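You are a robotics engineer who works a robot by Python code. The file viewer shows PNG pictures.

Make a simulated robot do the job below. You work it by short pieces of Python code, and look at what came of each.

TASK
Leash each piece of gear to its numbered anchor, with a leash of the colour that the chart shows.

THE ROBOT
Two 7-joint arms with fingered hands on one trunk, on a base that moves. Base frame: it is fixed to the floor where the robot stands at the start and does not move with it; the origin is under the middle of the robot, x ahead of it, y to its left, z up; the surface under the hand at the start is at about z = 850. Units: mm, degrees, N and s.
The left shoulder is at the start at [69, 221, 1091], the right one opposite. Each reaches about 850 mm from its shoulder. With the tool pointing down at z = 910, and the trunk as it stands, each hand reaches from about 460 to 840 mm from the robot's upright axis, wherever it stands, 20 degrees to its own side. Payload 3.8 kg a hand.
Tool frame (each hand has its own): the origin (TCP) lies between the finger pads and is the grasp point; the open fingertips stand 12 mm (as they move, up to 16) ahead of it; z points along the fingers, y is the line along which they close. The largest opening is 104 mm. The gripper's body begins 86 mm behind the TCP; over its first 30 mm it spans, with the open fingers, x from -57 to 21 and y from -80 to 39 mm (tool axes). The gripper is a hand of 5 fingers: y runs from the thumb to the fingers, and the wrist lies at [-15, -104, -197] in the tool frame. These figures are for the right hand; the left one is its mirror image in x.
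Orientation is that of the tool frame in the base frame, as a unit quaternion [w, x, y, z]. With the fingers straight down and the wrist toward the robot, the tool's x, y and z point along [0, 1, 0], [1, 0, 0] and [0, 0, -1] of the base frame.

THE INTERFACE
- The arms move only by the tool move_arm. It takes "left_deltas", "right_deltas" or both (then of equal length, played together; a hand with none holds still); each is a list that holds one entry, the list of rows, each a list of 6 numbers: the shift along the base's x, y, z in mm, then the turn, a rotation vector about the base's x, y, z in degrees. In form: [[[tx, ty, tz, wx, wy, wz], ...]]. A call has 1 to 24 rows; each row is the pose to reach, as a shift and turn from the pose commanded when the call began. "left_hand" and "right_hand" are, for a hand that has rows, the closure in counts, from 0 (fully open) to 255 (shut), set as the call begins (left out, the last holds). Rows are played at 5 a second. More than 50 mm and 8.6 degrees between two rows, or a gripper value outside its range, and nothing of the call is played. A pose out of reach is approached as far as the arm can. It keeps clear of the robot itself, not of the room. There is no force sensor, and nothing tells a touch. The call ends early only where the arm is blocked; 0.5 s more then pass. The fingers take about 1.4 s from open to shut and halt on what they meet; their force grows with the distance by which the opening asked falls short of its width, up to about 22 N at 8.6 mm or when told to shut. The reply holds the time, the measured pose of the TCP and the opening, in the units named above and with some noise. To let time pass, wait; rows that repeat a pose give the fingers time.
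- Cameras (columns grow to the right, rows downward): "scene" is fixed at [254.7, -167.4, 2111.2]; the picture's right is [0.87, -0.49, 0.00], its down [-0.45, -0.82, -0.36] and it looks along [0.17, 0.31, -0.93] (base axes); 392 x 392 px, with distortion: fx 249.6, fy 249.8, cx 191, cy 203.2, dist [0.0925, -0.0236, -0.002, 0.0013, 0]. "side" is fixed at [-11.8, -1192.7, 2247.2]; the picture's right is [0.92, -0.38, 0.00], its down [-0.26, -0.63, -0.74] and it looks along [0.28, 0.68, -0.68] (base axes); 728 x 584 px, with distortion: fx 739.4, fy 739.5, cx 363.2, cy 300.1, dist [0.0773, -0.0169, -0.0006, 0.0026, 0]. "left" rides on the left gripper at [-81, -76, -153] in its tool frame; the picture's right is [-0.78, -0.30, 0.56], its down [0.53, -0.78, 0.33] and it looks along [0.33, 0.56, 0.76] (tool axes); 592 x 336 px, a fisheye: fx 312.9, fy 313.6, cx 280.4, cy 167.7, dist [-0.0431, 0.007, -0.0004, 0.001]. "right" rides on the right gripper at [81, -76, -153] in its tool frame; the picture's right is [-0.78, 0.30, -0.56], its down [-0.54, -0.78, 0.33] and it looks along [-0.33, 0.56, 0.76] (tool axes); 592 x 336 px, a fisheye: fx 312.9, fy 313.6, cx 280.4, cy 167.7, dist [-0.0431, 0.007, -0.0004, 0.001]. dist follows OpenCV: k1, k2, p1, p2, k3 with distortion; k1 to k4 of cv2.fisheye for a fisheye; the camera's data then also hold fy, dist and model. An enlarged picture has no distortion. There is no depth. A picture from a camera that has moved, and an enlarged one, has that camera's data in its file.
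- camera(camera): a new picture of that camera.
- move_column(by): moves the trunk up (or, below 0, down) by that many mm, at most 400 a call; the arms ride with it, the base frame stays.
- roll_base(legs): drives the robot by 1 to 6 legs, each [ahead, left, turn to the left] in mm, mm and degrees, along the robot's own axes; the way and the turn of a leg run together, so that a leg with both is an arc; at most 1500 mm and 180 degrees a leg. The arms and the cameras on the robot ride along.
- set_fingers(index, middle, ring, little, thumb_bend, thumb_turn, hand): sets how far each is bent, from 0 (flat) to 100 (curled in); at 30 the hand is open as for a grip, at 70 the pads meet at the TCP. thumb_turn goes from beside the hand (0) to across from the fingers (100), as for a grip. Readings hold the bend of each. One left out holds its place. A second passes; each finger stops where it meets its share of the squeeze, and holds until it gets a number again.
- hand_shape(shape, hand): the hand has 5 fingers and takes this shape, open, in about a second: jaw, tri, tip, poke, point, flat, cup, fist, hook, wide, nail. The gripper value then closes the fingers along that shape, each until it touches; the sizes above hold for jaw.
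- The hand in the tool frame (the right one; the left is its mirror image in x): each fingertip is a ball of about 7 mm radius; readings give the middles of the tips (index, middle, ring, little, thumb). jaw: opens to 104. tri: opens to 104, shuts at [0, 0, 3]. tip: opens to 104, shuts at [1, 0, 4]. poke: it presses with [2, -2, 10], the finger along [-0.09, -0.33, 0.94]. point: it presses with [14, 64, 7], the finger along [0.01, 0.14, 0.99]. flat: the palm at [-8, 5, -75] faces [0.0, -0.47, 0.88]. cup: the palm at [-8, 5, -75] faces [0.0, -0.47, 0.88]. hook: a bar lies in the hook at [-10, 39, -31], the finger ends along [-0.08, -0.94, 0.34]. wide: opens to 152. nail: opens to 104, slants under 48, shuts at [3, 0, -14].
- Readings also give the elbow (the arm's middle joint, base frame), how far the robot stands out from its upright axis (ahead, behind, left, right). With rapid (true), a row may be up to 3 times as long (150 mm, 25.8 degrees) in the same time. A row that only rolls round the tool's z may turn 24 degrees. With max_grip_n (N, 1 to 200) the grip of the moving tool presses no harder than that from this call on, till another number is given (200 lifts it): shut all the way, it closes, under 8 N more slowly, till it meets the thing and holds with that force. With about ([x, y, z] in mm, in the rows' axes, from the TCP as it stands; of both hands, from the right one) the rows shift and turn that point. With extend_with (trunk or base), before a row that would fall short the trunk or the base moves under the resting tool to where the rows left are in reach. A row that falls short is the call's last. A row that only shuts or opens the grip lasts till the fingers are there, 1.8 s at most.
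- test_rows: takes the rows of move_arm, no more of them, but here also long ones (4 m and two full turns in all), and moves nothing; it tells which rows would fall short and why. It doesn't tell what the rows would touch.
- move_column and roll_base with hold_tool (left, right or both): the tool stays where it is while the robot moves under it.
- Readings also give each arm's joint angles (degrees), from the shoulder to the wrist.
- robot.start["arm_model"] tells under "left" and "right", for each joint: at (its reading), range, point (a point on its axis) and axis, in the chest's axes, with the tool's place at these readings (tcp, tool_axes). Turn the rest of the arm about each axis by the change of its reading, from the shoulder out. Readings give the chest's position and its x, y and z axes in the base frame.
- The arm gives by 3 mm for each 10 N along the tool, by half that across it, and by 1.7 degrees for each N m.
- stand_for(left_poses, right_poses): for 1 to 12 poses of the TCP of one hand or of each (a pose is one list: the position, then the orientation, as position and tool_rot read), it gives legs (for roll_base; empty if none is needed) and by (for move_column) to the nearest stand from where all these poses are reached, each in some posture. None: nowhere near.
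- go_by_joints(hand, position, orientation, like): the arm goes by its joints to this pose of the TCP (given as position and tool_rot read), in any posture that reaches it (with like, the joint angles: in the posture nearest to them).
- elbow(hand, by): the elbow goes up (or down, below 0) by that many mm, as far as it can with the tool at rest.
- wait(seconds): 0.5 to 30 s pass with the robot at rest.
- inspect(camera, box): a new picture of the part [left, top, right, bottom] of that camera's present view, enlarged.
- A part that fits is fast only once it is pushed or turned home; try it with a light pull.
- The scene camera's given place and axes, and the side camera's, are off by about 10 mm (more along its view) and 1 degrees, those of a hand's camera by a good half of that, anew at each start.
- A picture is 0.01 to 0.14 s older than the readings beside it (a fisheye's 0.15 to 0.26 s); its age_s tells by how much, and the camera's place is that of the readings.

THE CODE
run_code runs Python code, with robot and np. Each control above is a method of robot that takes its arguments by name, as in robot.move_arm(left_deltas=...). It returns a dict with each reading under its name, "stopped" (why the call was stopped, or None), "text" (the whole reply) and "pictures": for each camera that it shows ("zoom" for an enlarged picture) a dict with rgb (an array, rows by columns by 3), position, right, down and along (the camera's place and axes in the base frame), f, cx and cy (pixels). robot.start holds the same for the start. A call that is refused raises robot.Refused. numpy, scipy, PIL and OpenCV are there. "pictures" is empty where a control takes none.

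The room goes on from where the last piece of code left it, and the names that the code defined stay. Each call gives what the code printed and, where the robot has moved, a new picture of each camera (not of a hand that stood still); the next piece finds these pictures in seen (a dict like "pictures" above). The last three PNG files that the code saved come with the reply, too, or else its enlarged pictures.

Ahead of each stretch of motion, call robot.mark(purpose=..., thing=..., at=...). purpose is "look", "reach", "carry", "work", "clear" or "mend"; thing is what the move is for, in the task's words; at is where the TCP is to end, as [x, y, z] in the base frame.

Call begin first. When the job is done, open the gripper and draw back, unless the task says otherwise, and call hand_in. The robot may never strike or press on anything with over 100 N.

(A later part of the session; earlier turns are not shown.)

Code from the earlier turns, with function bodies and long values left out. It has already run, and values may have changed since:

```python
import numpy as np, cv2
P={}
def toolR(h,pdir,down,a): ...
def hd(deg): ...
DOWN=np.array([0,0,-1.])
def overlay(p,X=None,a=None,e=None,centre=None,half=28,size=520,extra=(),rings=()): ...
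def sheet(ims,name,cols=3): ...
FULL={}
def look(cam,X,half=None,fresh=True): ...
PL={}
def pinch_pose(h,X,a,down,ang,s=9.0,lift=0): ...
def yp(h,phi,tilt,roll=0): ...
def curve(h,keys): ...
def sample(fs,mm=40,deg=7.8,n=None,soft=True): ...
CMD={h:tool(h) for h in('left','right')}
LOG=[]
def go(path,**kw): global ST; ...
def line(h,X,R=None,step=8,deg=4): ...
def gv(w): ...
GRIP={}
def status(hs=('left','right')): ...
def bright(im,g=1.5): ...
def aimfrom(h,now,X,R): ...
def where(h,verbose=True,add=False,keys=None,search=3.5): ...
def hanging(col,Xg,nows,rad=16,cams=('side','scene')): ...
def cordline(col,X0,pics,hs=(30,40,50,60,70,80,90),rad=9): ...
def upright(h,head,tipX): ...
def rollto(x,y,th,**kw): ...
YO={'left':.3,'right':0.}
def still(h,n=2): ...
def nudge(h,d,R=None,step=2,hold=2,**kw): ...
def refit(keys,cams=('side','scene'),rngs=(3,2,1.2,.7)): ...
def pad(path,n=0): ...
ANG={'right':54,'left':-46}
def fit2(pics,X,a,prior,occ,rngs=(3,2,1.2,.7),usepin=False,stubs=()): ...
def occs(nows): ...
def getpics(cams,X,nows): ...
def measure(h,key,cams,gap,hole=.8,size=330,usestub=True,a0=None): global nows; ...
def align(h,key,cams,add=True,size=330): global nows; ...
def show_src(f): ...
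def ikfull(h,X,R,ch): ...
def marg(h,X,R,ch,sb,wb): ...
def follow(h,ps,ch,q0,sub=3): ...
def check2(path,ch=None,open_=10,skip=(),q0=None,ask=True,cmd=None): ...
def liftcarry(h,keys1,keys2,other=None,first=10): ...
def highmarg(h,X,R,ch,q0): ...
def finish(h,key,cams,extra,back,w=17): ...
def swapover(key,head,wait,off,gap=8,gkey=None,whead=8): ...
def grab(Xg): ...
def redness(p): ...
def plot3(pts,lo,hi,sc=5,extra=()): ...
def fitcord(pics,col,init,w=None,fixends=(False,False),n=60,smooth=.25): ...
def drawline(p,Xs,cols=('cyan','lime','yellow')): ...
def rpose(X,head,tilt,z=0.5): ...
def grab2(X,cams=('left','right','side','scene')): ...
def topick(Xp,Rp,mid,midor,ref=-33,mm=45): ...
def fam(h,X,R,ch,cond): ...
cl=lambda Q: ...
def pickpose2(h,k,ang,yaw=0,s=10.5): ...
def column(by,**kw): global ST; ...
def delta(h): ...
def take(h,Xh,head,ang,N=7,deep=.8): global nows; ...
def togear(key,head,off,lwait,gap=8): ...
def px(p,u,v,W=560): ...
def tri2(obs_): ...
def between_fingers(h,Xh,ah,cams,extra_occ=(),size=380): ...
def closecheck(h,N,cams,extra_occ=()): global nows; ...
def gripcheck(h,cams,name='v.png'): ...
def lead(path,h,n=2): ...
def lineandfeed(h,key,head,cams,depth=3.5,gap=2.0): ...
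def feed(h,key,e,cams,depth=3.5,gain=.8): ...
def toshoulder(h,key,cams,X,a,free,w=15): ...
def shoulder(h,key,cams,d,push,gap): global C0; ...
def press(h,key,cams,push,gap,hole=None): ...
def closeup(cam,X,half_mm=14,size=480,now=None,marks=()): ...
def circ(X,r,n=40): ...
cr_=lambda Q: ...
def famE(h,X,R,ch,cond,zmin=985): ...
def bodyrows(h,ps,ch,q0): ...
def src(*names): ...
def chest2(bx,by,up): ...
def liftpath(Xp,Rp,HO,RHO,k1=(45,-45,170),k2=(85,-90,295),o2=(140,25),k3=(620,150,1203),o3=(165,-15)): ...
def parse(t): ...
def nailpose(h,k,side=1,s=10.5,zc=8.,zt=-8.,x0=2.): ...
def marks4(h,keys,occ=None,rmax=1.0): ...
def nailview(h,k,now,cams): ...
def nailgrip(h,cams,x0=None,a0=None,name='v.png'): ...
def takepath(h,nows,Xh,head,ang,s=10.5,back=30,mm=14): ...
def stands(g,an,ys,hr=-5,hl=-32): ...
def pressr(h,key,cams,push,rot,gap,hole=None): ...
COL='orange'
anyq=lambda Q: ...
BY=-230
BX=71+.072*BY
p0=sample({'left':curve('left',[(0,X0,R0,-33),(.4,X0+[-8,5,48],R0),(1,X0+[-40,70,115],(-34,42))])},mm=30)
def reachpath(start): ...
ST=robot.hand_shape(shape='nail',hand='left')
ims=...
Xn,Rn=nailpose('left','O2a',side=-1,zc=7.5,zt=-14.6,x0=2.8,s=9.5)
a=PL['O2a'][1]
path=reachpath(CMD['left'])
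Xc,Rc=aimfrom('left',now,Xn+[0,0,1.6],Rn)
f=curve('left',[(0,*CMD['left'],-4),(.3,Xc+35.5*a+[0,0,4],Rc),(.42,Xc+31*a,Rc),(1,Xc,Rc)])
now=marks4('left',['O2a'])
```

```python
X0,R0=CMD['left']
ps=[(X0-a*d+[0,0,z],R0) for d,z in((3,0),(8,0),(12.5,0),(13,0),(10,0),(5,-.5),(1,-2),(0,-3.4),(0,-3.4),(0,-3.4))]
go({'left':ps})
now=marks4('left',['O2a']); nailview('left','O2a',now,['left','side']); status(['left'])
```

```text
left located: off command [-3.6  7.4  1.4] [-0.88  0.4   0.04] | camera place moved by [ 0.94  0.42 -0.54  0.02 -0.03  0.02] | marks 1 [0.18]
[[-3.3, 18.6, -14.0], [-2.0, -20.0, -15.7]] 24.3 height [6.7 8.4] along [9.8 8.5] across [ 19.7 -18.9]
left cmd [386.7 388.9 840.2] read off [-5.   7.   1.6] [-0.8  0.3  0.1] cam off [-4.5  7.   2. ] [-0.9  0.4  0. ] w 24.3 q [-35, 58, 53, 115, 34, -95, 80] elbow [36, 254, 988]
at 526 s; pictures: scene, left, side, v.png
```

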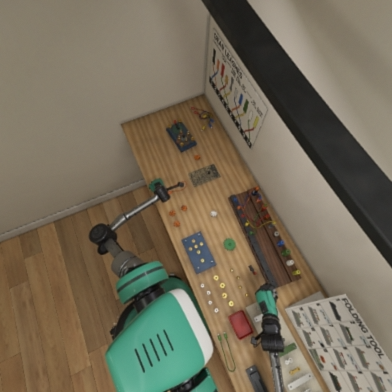

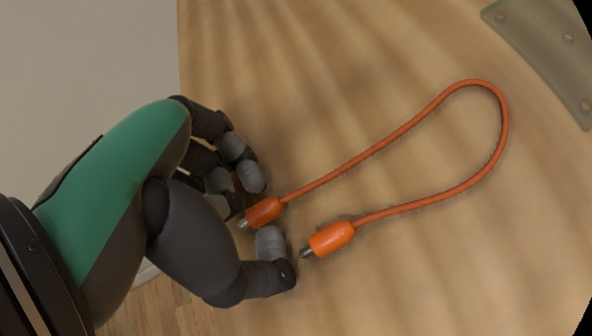

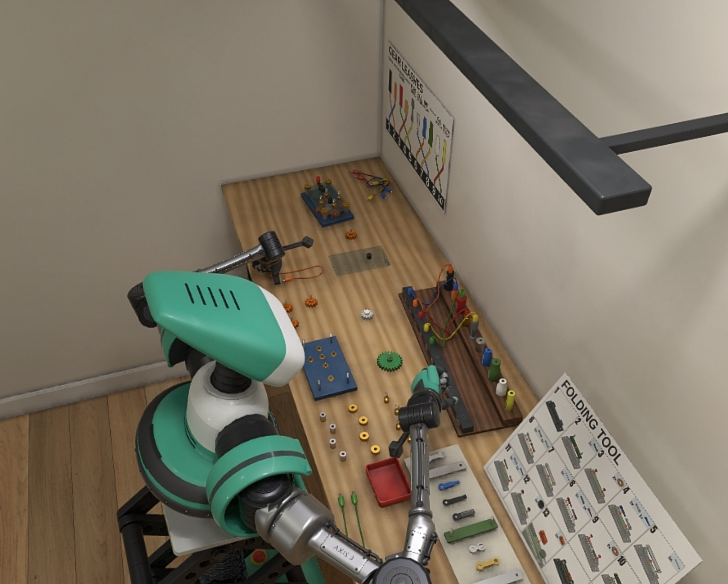

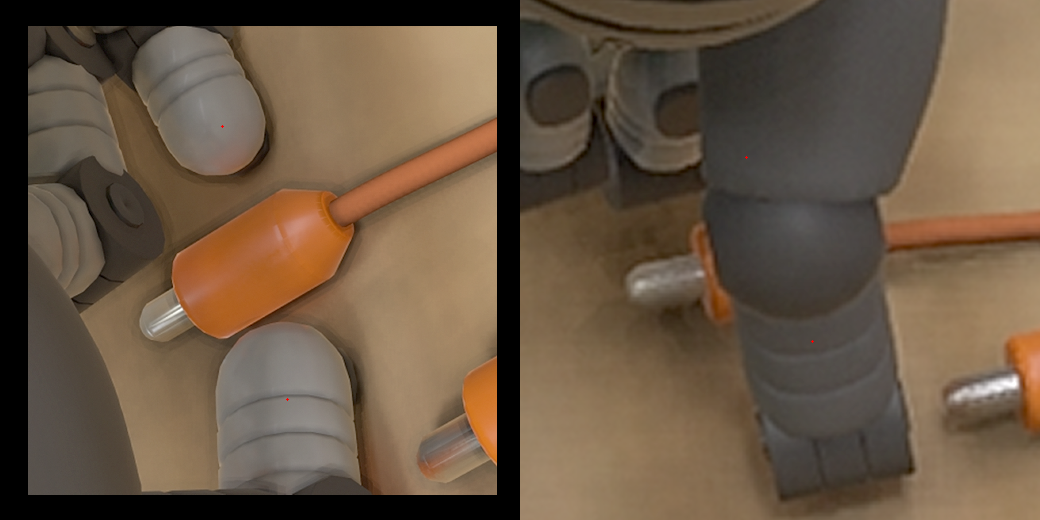

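```python
go({'left':[(CMD['left'][0]+[.4,0,-.5],CMD['left'][1])]})
go({'left':still('left',1)},left_hand=255,max_grip_n=5); print(ST['left_fingertips'][::4],ST['left_grip_width'])
TOP=np.array([612,-132,1230.])
robot.mark(purpose='carry',thing='orange leash',at=TOP.tolist())
X0,R0=CMD['left']; go({'left':[(X0+[0,0,z],R0) for z in(4,12,20,28)]})
GRIP['left']=(np.array([-2.8+9.5,0,-13.]),np.array([1.,0,0])); nailgrip('left',['left','side'])
X0,R0=CMD['left']
keys1=[(0,X0,R0,-4),(.55,np.array([415,378,1030.]),(-14,10)),(1,np.array([445,350,1150.]),(-26,22))]
keys2=[(.3,np.array([500,240,1205.]),(-36,31)),(.65,np.array([570,40,1226.]),(-46,41)),(1,TOP,(-53,45))]
other=[(0,*CMD['right'],None),(1,np.array([565,-175,992.]),(188,-54))]
p1,p2=liftcarry('left',keys1,keys2,other,first=18)
```

```text
[[-3.8, 8.9, -13.6], [-3.4, -12.6, -15.5]] 8.3
nail grip: s 9.0 axis off the tips [ 0.   0.1 -0.5] dir [1.   0.07 0.07] [47, 15] 0.66 apart 21.2
10 21
left 31 rows; margin 11 at 6 err 0.0 step 5 end q [-42, 132, 93, 107, 77, -79, 114] elbow [294.0, 190.0, 1227.0] clear ((34.4, 'table', 'thumbIP'), 0) body 111
right 31 rows; margin 14 at 0 err 0.0 step 7 end q [98, 41, -82, 124, 51, -46, -20] elbow [358.0, -619.0, 1083.0] clear ((112.7, 'crank', 'thumbIP'), 29) body 162
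between arms ((148.9, 'thumbtip', 'palm'), 30)
robot: every row is in reach
at 529 s; pictures: scene, left, side, v.png
```

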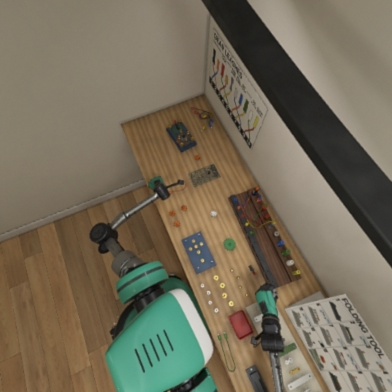

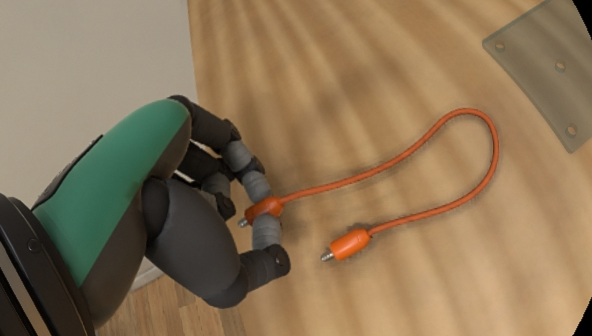

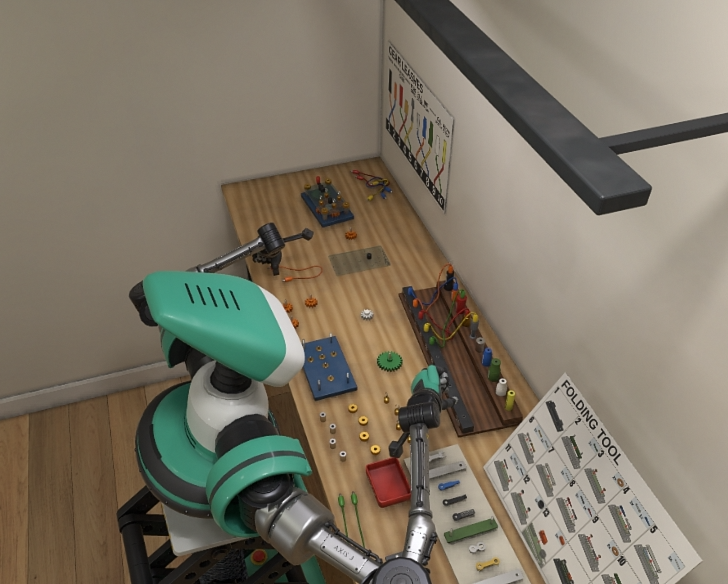

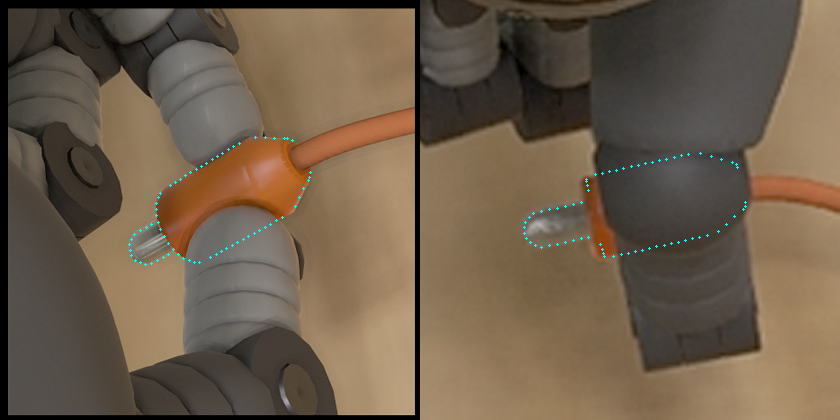

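```python
go(p1); t=np.array(ST['left_fingertips']); print('apart',t[0,1]-t[4,1])
if t[0,1]-t[4,1]>19:
    go(p2,right_hand=gv(27)); nailgrip('left',['left'],name='v1.png')
    nows={k:where(k,search=6) for k in('left','right')}
    Xh,ah,pics=hanging(COL,TOP+[0,-2,-248],nows,rad=25)
    sheet([bright(overlay(p,Xh,ah,half=45,size=340)) for p in pics],'v.png',4)
```

```text
apart 21.200000000000003
nail grip: s 9.4 axis off the tips [-0.1  0.8  0.4] dir [1.   0.06 0.02] [50] 0.68 apart 21.9
left located: off command [-3.   7.4  2.8] [-0.03  0.39 -0.32] | camera place moved by [ 0.71 -0.46  0.88 -0.06  0.02  0.07] | marks 6 [0.1  0.05 0.03 0.09 0.07 0.09]
right located: off command [-1.   0.8  0.9] [-0.79  0.36 -0.71] | camera place moved by [ 0.21  0.87 -0.77 -0.    0.06  0.03] | marks 7 [0.08 0.03 0.04 0.12 0.05 0.09 0.1 ]
hanging [ 607.1 -126.2  985. ] [-0.034  0.023 -0.999] score 0.75 ['side', 'scene', 'left', 'right'] [62, 43, 43, 5] 0.57 [0.05 0.05 0.09 0.1  0.11]
at 539 s; pictures: scene, right, left, side, v1.png, v.png
```

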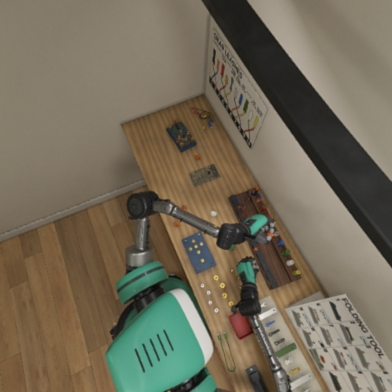

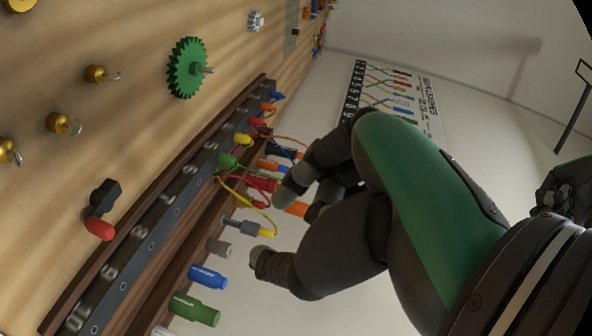

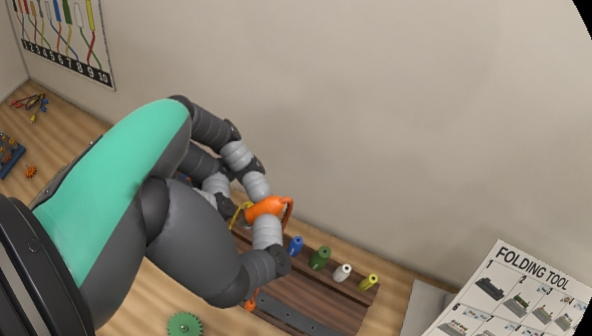

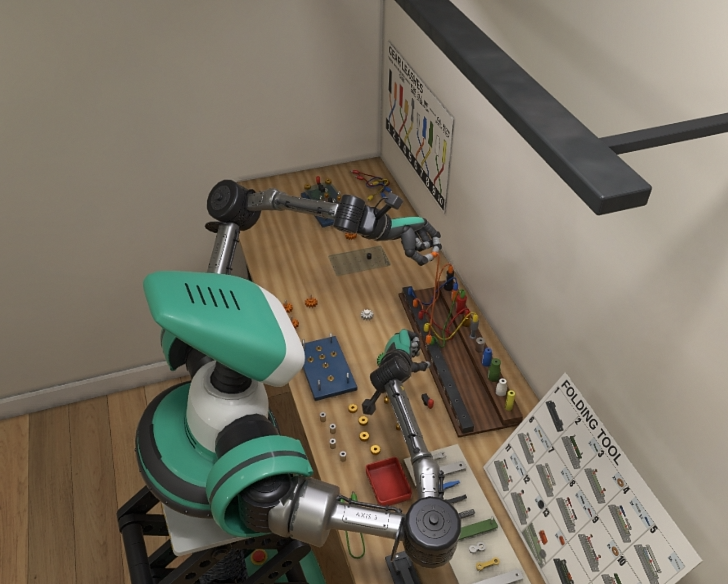

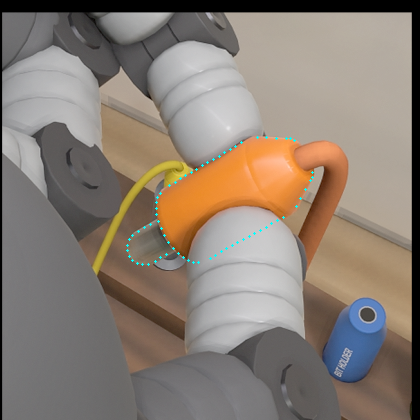

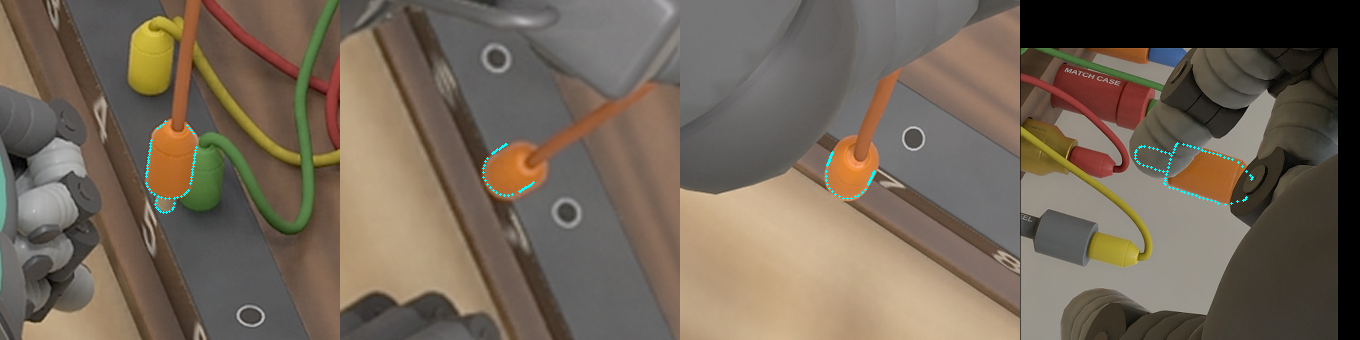

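```python
robot.mark(purpose='reach',thing='free plug of the orange leash',at=(Xh+[0,0,12]).round(1).tolist())
path=takepath('right',nows,Xh+[.3,-.2,0]+hd(8)*.3,8,54,back=28); check2(path,open_=15,ask=False); go(path)
nows={k:where(k,search=4,verbose=False) for k in('left','right')}
X,a,d,s=between_fingers('right',Xh,DOWN,['right','side','left'])
```

```text
right 9 rows; margin 21 at 0 err 0.0 step 3 end q [98, 31, -82, 111, 52, -44, -24] elbow [386.0, -572.0, 1082.0] clear ((113.5, 'crank', 'thumbIP'), 0) body 160
between arms ((121.7, 'thumbtip', 'palm'), 6)
[ 610.8 -129.2  985.5] [ 0.044  0.066 -0.997] [74, 27, 5] 0.74 s 11.5 delta 4.7 side -4.3 base [ 5.1 -3.6 -0. ] angle 51.2 3.2
at 541 s; pictures: scene, right, side, v.png
```

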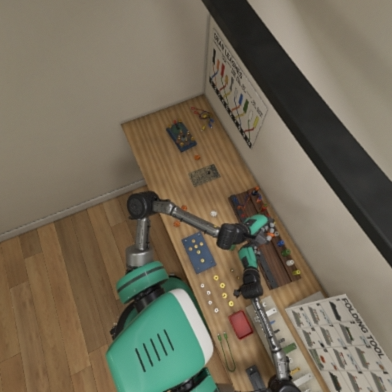

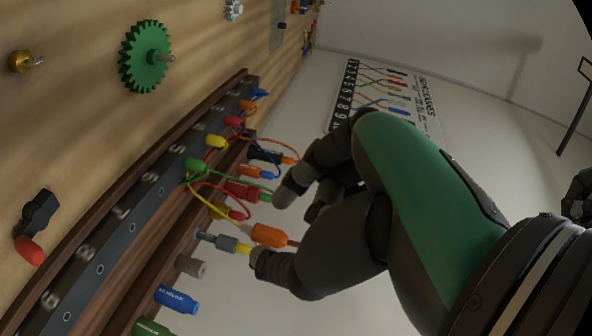

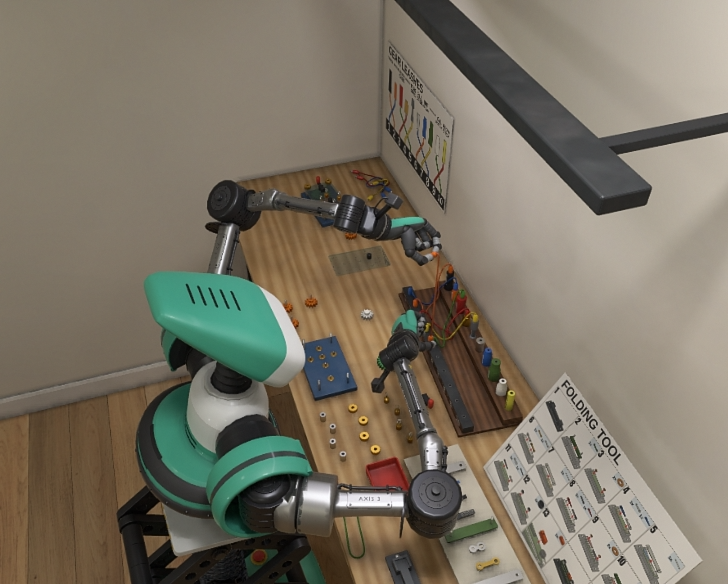

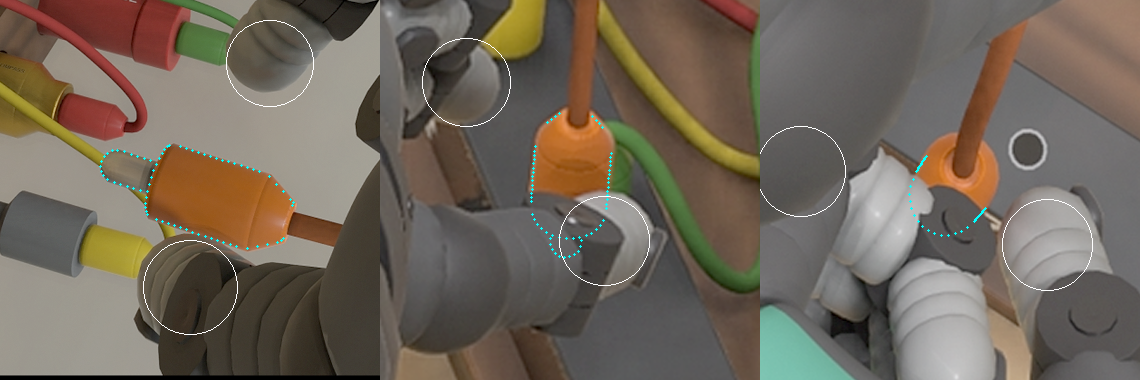

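```python
X,a,d,s=between_fingers('right',X,DOWN,['right','side','scene','left'])
pics=getpics(['side','scene','left'],X+[0,0,55],nows)
try: print(cordline(COL,X,pics))
except Exception as ex: print(ex)
```

```text
[ 610.8 -129.2  985.6] [ 0.05   0.072 -0.996] [74, 28, 0, 3] 0.72 s 11.4 delta 4.7 side -4.4 base [ 5.1 -3.7 -0. ] angle 50.8 3.5
(array([ 610.37096326, -129.65374298,  985.57574954]), array([-0.0079874 ,  0.01030689, -0.99991498]), {'scene': 4, 'side': 7, 'left': 5}, 0.93)
at 541 s; pictures: v.png
```

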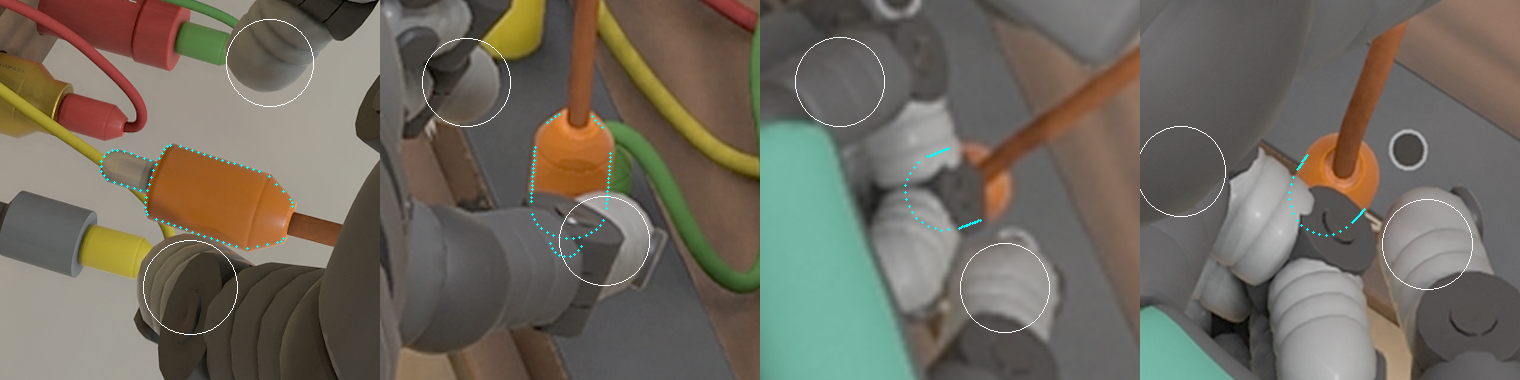

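```python
nudge('right',np.array([5.0,-4.6,-.9]),hold=2,step=3)
nows={k:where(k,search=4,verbose=False) for k in('left','right')}
X,a,d,s=between_fingers('right',X,DOWN,['right','side','left'])
```

```text
[ 610.8 -129.3  985.5] [ 0.043  0.067 -0.997] [73, 26, 2] 0.64 s 11.1 delta -1.3 side 1.4 base [-1.5  1.2  0. ] angle 51.3 3.2
at 542 s; pictures: scene, right, side, v.png
```

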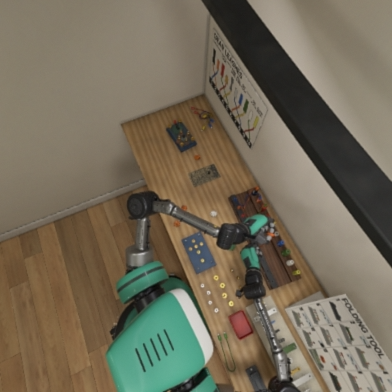

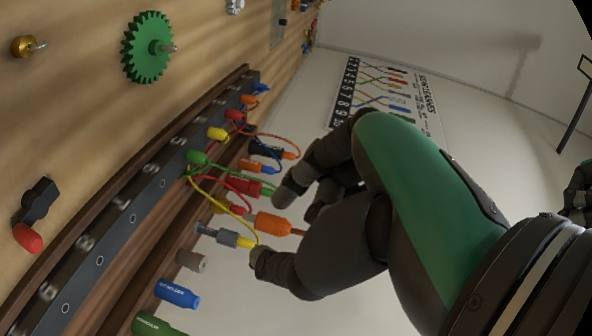

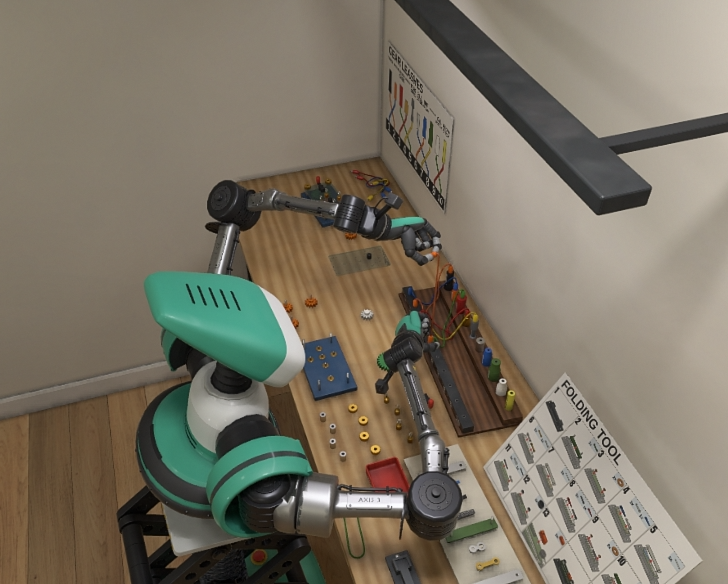

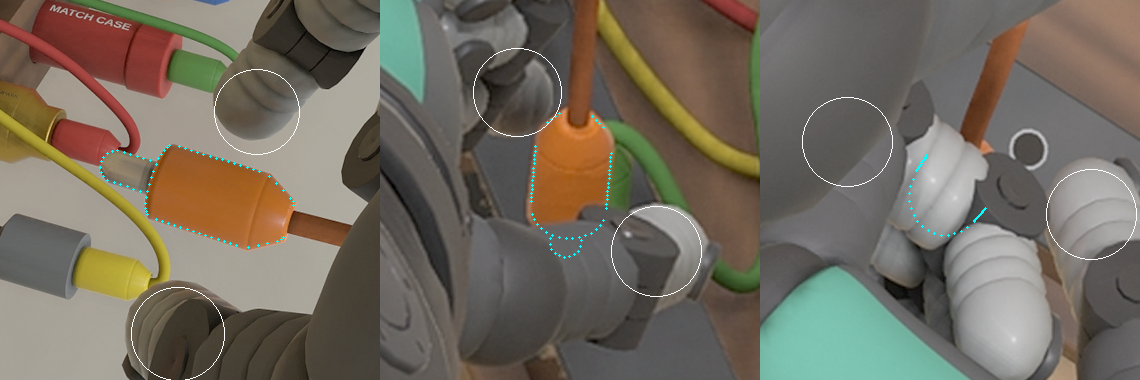

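```python
closecheck('right',6,['right','side'])
def swapLR(RT,rhead=12,lphi=-58,ltilt=55):
    """the right hand rises to RT with its plug upright; the left brings its nail-held plug under it"""
    offr=nows['right'][0]-CMD['right'][0]; offl=nows['left'][0]-CMD['left'][0]
    Rt=toolR('right',DOWN,hd(rhead),54); want=RT+offr+Rt@[0,1,3.3]+9*hd(rhead+15)+[0,0,-226]
    Rb=yp('left',lphi,ltilt); xg,ag=GRIP['left']; Xb=want-Rb@(xg-21*ag)-offl
    R0=CMD['right'][0]; L0=CMD['left'][0]; m=(R0+L0)/2
    fl=curve('left',[(0,*CMD['left'],-53),(.25,m+[45,62,72],(-55,45)),(.5,m+[72,85,0],(-56,47)),(.78,np.r_[Xb[:2]+[42,50],Xb[2]+35],(-58,52)),(1,Xb,Rb)])
    fr=curve('right',[(0,*CMD['right'],188),(.2,R0+[-3,-10,8],(188,-54)),(.5,m+[-12,-48,-5],(190,-54)),(.8,RT+[-8,-25,-30],(191,-54)),(1,RT,Rt)])
    path=pad(sample({'left':fl,'right':fr},mm=30),2); check2(path,open_=0)
    print([round(np.linalg.norm(a[0]-b[0])) for a,b in zip(path['left'],path['right'])]); return path,want
path,want=swapLR(np.array([612,-128,1232.]))
```

```text
right tips [[1.2, 10.9, 3.4], [0.1, -10.4, 3.4]] apart 21.3 w 8.6
right plug: face [10.28  0.54  8.47] s 10.8 axis at [1.6 0.8 2.1] angle 53.8 skew -1.5 | n [63, 18] rms 0.88 sd [0.12 0.09 0.05] bias [-0.01 -0.  ]
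delta -1.9
left 16 rows; margin 15 at 11 err 0.0 step 9 end q [-48, 122, 56, 128, 31, -46, 153] elbow [282.0, 231.0, 1168.0] clear ((71.1, 'pA5', 'litPIP'), 12) body 118
right 16 rows; margin 30 at 4 err 0.0 step 6 end q [121, 22, -69, 88, 89, -59, -46] elbow [383.0, -529.0, 1198.0] clear ((119.3, 'bar', 'thumbIP'), 0) body 145
between arms ((36.7, 'cam', 'indexPIP'), 10)
robot: every row is in reach
[230, 220, 208, 188, 170, 160, 158, 157, 166, 184, 209, 228, 243, 249, 249, 249]
at 543 s; pictures: scene, right, side, v.png
```

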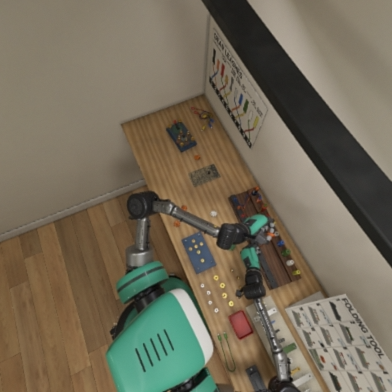

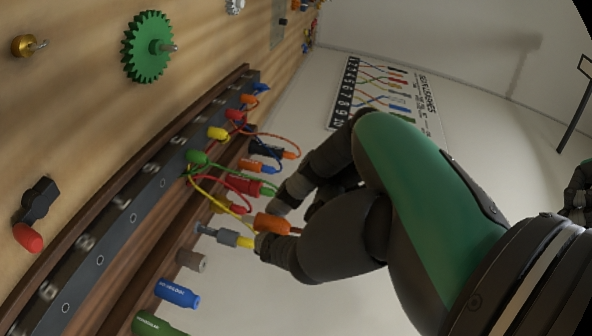

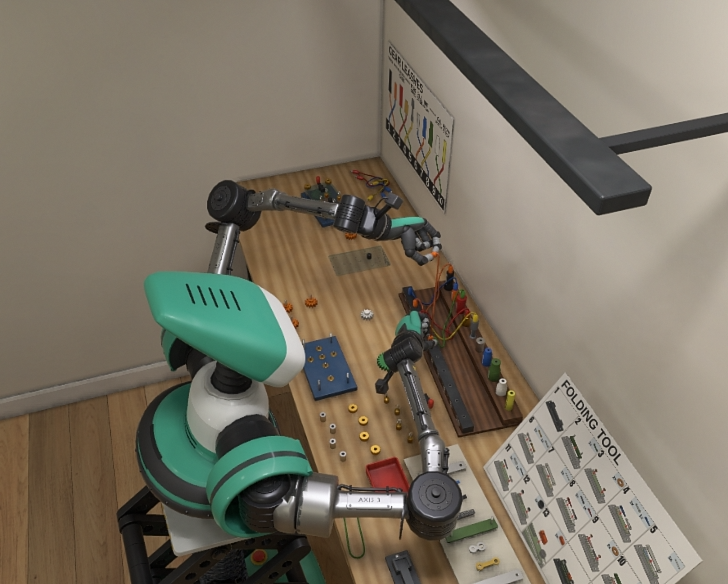

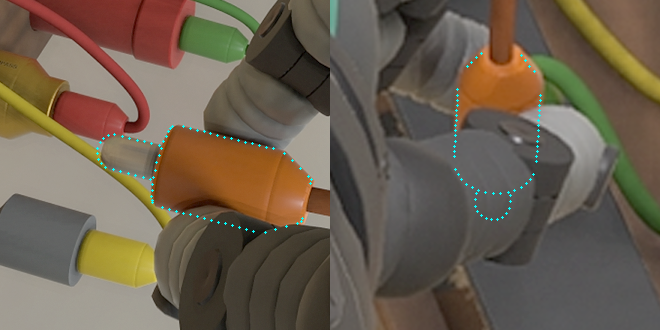

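```python
robot.mark(purpose='carry',thing='orange leash, so that its first plug hangs upright',at=path['left'][-1][0].round(1).tolist())
go(path); status(); print(ST['right_fingertips'][::4])
X,a=nailgrip('left',['left','side'])
ims=[closeup(c,CMD['right'][0]+[3,0,0],half_mm=35,size=450) for c in('side','right','scene')]; sheet([i for i in ims if i is not None],'a.png',3)
```

```text
left cmd [ 626.8 -130.   983.8] read off [-4.4  6.7  1.3] [ 0.1  0.5 -0.4] cam off [-5.3  8.1  1.1] [ 0.1  0.5 -0.5] w 6.8 q [-53, 118, 61, 128, 32, -46, 148] elbow [272, 240, 1155]
right cmd [ 612. -128. 1232.] read off [-2.6  0.5  2.6] [-0.6 -0.2 -1. ] cam off [-1.7  3.7  4.3] [-0.5 -0.1 -0.8] w 8.5 q [121, 21, -69, 88, 88, -60, -44] elbow [385, -526, 1204]
[[1.2, 10.9, 3.4], [0.1, -10.4, 3.4]]
nail grip: s 10.4 axis off the tips [0.4 2.1 2.4] dir [ 0.99 -0.04 -0.12] [39, 13] 0.83 apart 21.9
at 547 s; pictures: scene, right, left, side, v.png, a.png
```

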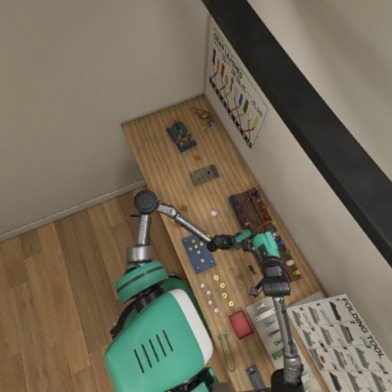

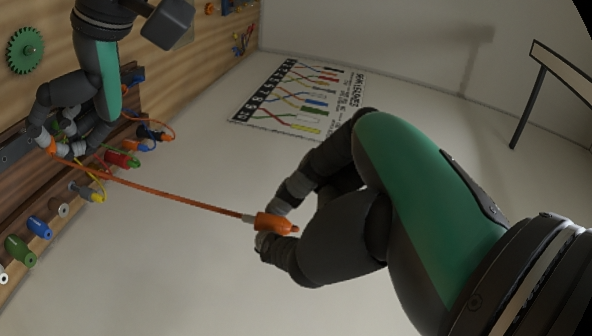

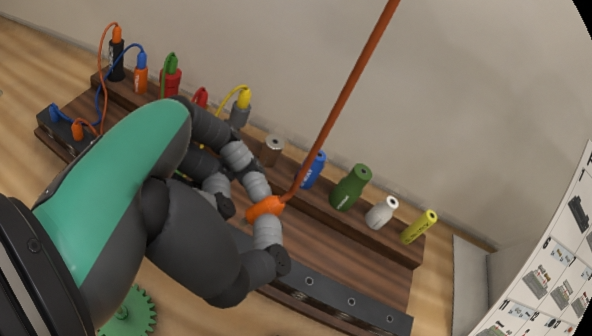

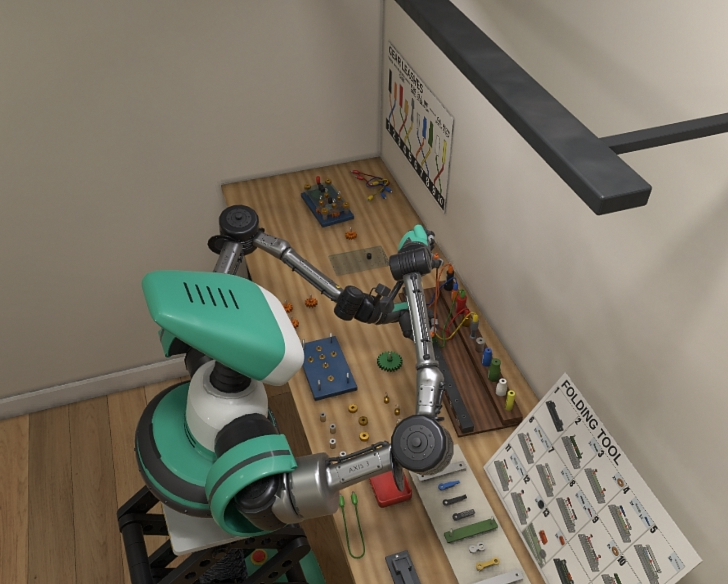

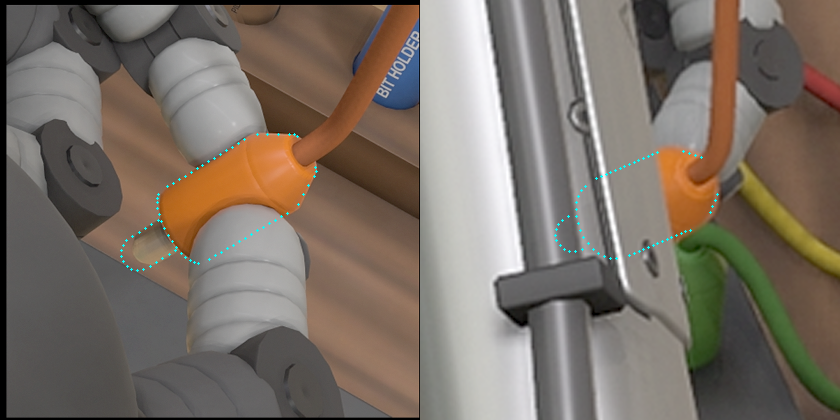

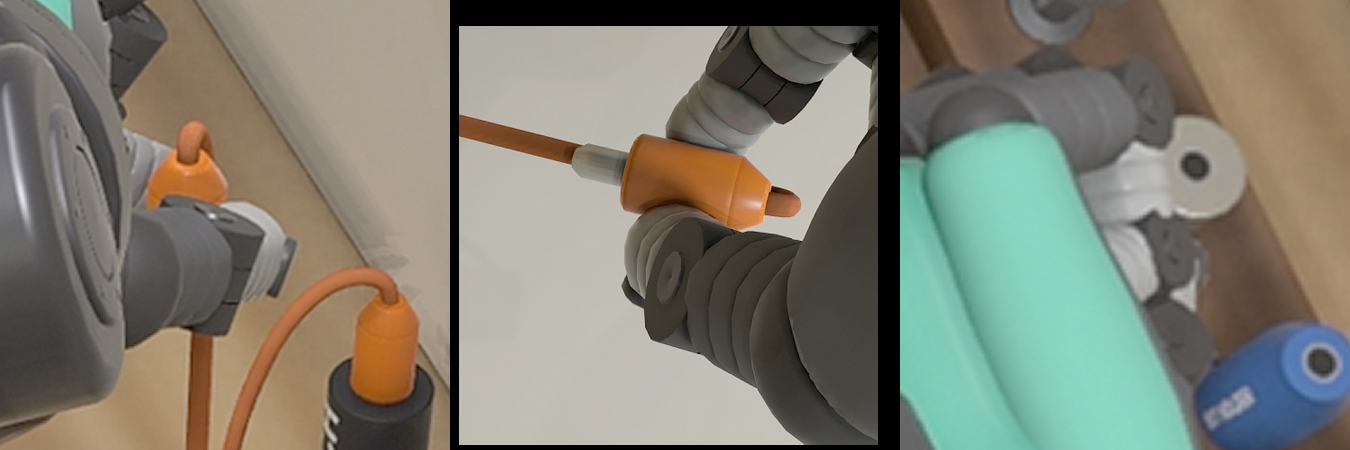

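```python
robot.mark(purpose='reach',thing='hanging plug of the orange leash, for an upright grip',at=(want+[0,0,-10]).round(1).tolist())
ST=robot.hand_shape(shape='tip',hand='left'); LOG.append(ST['text'])
nows={k:where(k,search=6) for k in('left','right')}
Xh,ah,pics=hanging(COL,want+[0,0,-23],nows,rad=14,cams=('side',))
sheet([bright(overlay(p,Xh,ah,half=45,size=380)) for p in pics],'v.png',4)
```

```text
left located: off command [-5.3  7.8  1.5] [ 0.08  0.54 -0.42] | camera place moved by [-0.09 -0.37  0.56 -0.05  0.02  0.07] | marks 9 [0.06 0.08 0.05 0.07 0.06 0.24 0.1  0.02 0.14]
right located: off command [-2.2  2.5  2.9] [-0.48 -0.08 -0.83] | camera place moved by [-0.69 -1.12 -1.14  0.04  0.04 -0.  ] | marks 4 [0.07 0.05 0.08 0.06]
hanging [ 615.6 -119.4  981.6] [-0.111 -0.    -0.994] score 0.62 ['side', 'left', 'right'] [20, 51, 61] 0.57 [0.06 0.03 0.06 0.1  0.07]
at 553 s; pictures: scene, left, side, v.png
```

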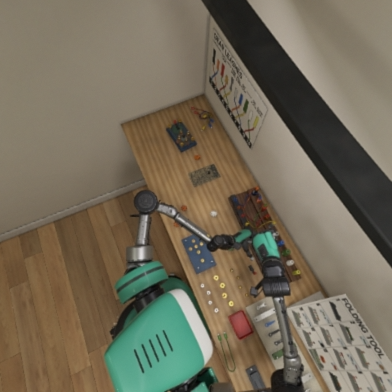

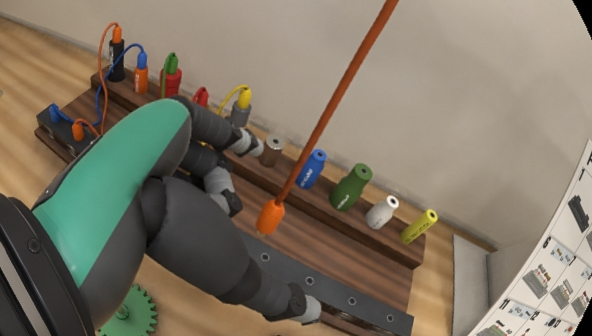

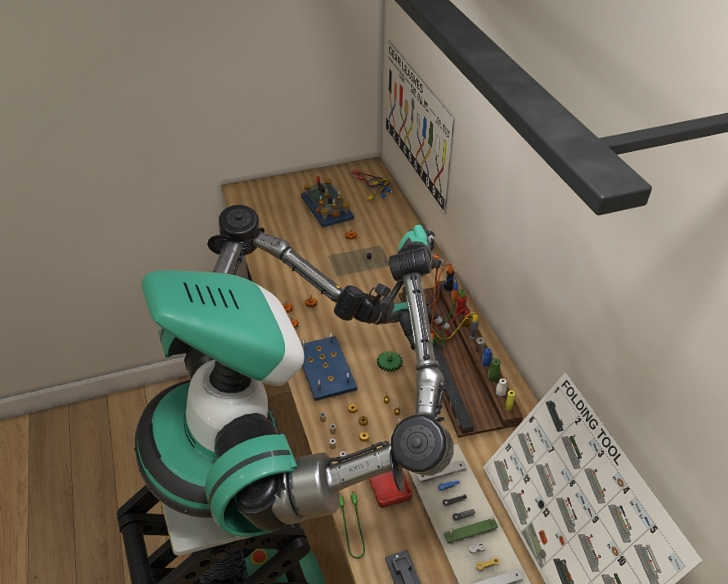

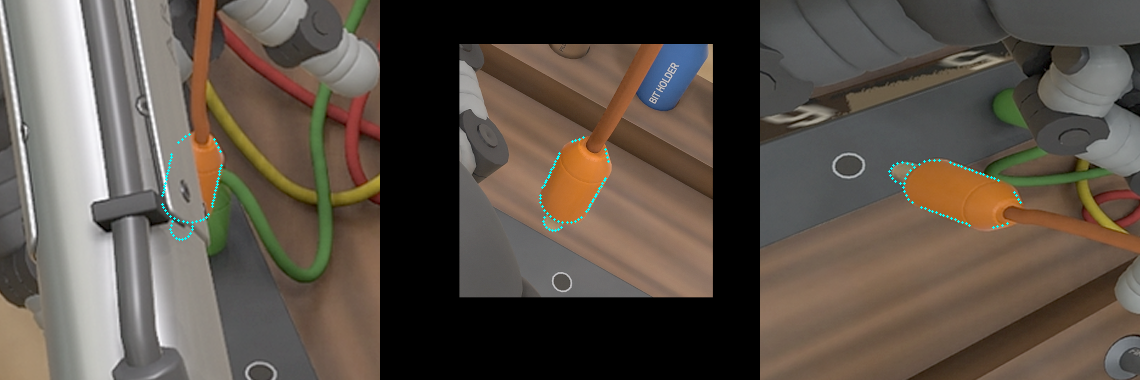

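```python
def retake(h,Xh,ah,head,ang,deep=.5):
    m=Xh-10.5*ah; Xt,Rt=pinch_pose(h,m+10.5*DOWN+hd(head)*deep,DOWN,hd(head),ang,s=10.5); Xt=Xt-Rt[:,1]*YO[h]; Xc,Rc=aimfrom(h,nows[h],Xt,Rt)
    go(pad({h:line(h,Xc,Rc,step=4,deg=3)},3),**{h+'_hand':gv(27)})
retake('left',Xh,ah,-56,-46)
nows={k:where(k,search=4,verbose=False) for k in('left','right')}
X,a,d,s=between_fingers('left',Xh,ah,['left','right','side'])
```

```text
[ 616.6 -118.4  981.3] [-0.103  0.004 -0.995] [58, 49, 21] 0.62 s 11.0 delta -2.3 side 1.5 base [-0.1  2.9  0. ] angle -49.9 -4.7
at 556 s; pictures: scene, left, side, v.png
```

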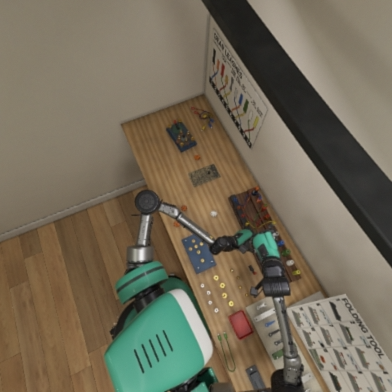

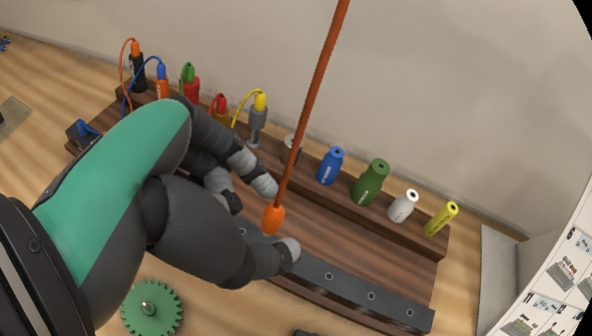

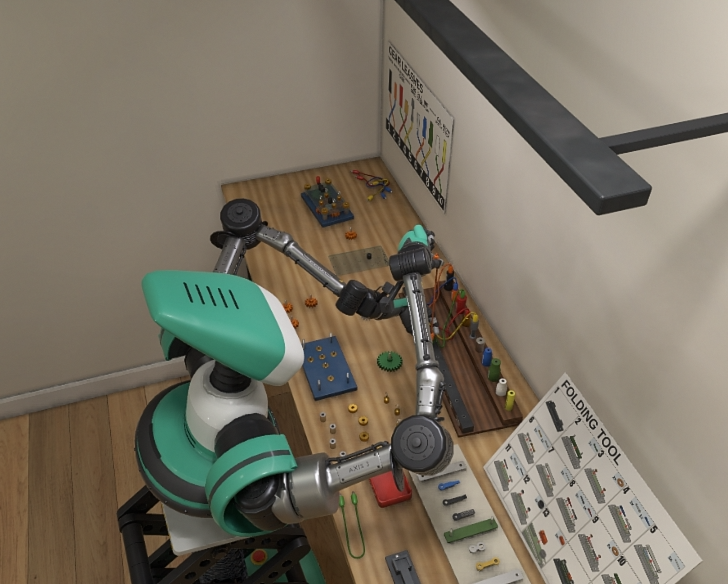

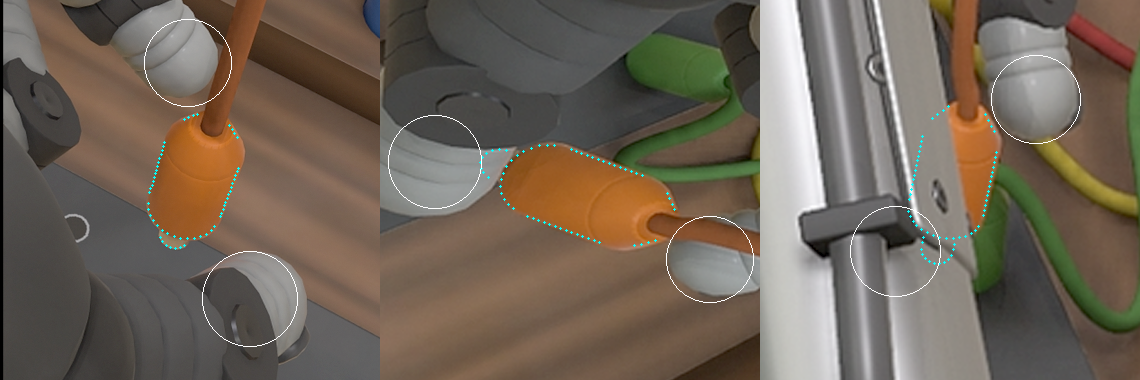

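```python
closecheck('left',6,['left','right','side'])
ANG['left']=float(np.degrees(np.arctan2(-GRIP['left'][1][0],GRIP['left'][1][2]))); print(ANG)
def downtogear(key,head,lwait,gap=8):
    off=nows['right'][0]-CMD['right'][0]-[0,0,1]
    Xt,Rt=upright('right',head,P[key]+[0,0,gap]); Xc=Xt-off; R0=CMD['right'][0]; L0=CMD['left'][0]; lwait=np.array(lwait,float); D=Xc-R0
    fr=curve('right',[(0,*CMD['right'],190),(.3,R0+D*[.4,.9,.2]+[0,-25,0],Rt),(.62,R0+D*[.82,1,.62]+[0,-20,0],Rt),(.86,Xc+[-4,0,32],Rt),(1,Xc,Rt)])
    fl=curve('left',[(0,*CMD['left'],-56),(.3,L0+(lwait-L0)*[.3,.55,.35],(-52,46)),(.65,L0+(lwait-L0)*[.8,.95,.85],(-48,45)),(1,lwait,(-46,45))])
    path=pad(sample({'right':fr,'left':fl},mm=28),2); check2(path,open_=0,skip=(key,))
    print([round(np.linalg.norm(a[0]-b[0])) for a,b in zip(path['left'],path['right'])]); return path
path=downtogear('G7',-5,P['G7']+[-56,148,125])
```

```text
left tips [[-1.8, 5.2, 2.9], [-0.5, -6.8, 2.0]] apart 12.0 w 4.1
left plug: face [ 7.69  2.89 13.63] s 14.0 axis at [-2.4  3.4  3.9] angle -46.0 skew -1.9 | n [9, 28, 12] rms 1.07 sd [0.15 0.11 0.21] bias [-0.    0.04  0.  ]
delta 2.2
{'right': 54, 'left': -45.992349994789585}
right 16 rows; margin 42 at 15 err 0.0 step 7 end q [97, 19, -88, 78, 51, -34, -25] elbow [403.0, -517.0, 1081.0] clear ((19.0, 'G8', 'thumbIP'), 13) body 149
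left 16 rows; margin 18 at 0 err 0.0 step 3 end q [-42, 121, 60, 108, 60, -52, 122] elbow [265.0, 232.0, 1189.0] clear ((93.6, 'pA5', 'litPIP'), 0) body 201
between arms ((58.2, 'cam', 'indexMCP'), 1)
robot: every row is in reach
[234, 224, 217, 208, 196, 185, 177, 173, 172, 171, 168, 170, 181, 188, 188, 188]
at 559 s; pictures: scene, left, side, v.png
```

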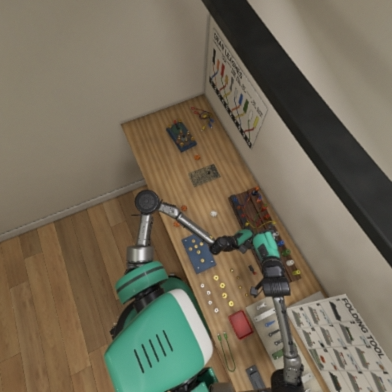

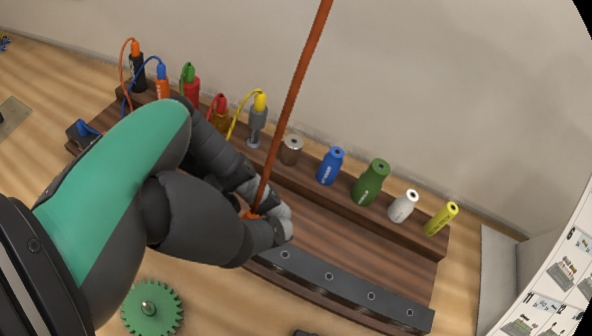

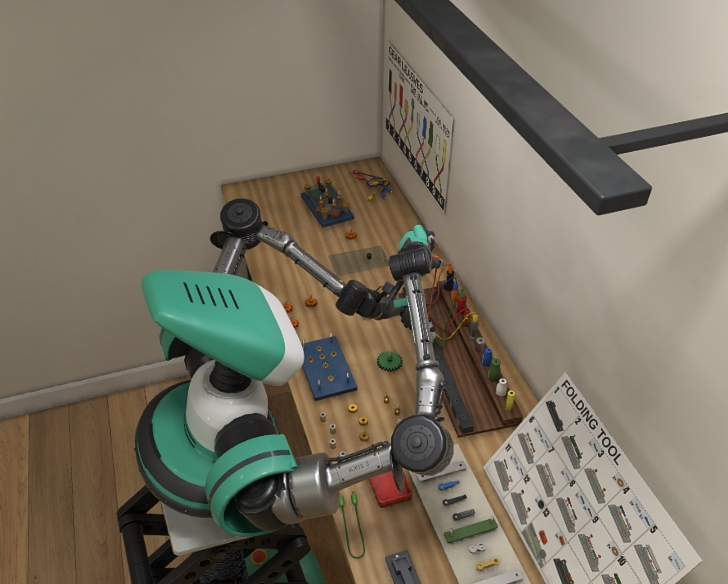

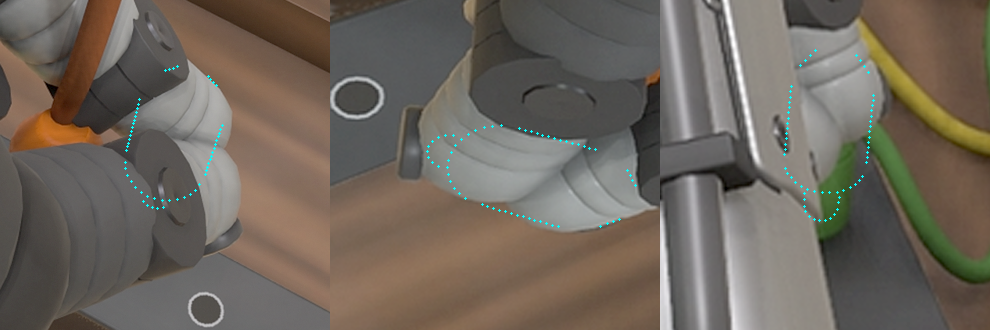

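```python
robot.mark(purpose='mend',thing='hanging plug of the orange leash',at=(CMD['left'][0]-2.6*hd(-56)).round(1).tolist())
X0,R0=CMD['left']; f=hd(-56)
go({'left':[(X0-f*d,R0) for d in(3,7,10.5,11.5)]})
go({'left':[(X0-f*d,R0) for d in(11.5,11.5,9,5.5,3.2,2.6,2.6,2.6)]},left_hand=gv(27))
nows={k:where(k,search=4,verbose=False) for k in('left','right')}
X,a,d,s=between_fingers('left',Xh+[1,1,0],ah,['left','right','side'])
```

```text
[ 613.3 -113.6  981.1] [-0.112  0.016 -0.994] [58, 36, 8] 0.7 s 12.9 delta -5.1 side 1.2 base [-1.9  5.   0.3] angle -50.8 -4.8
at 563 s; pictures: scene, left, side, v.png
```

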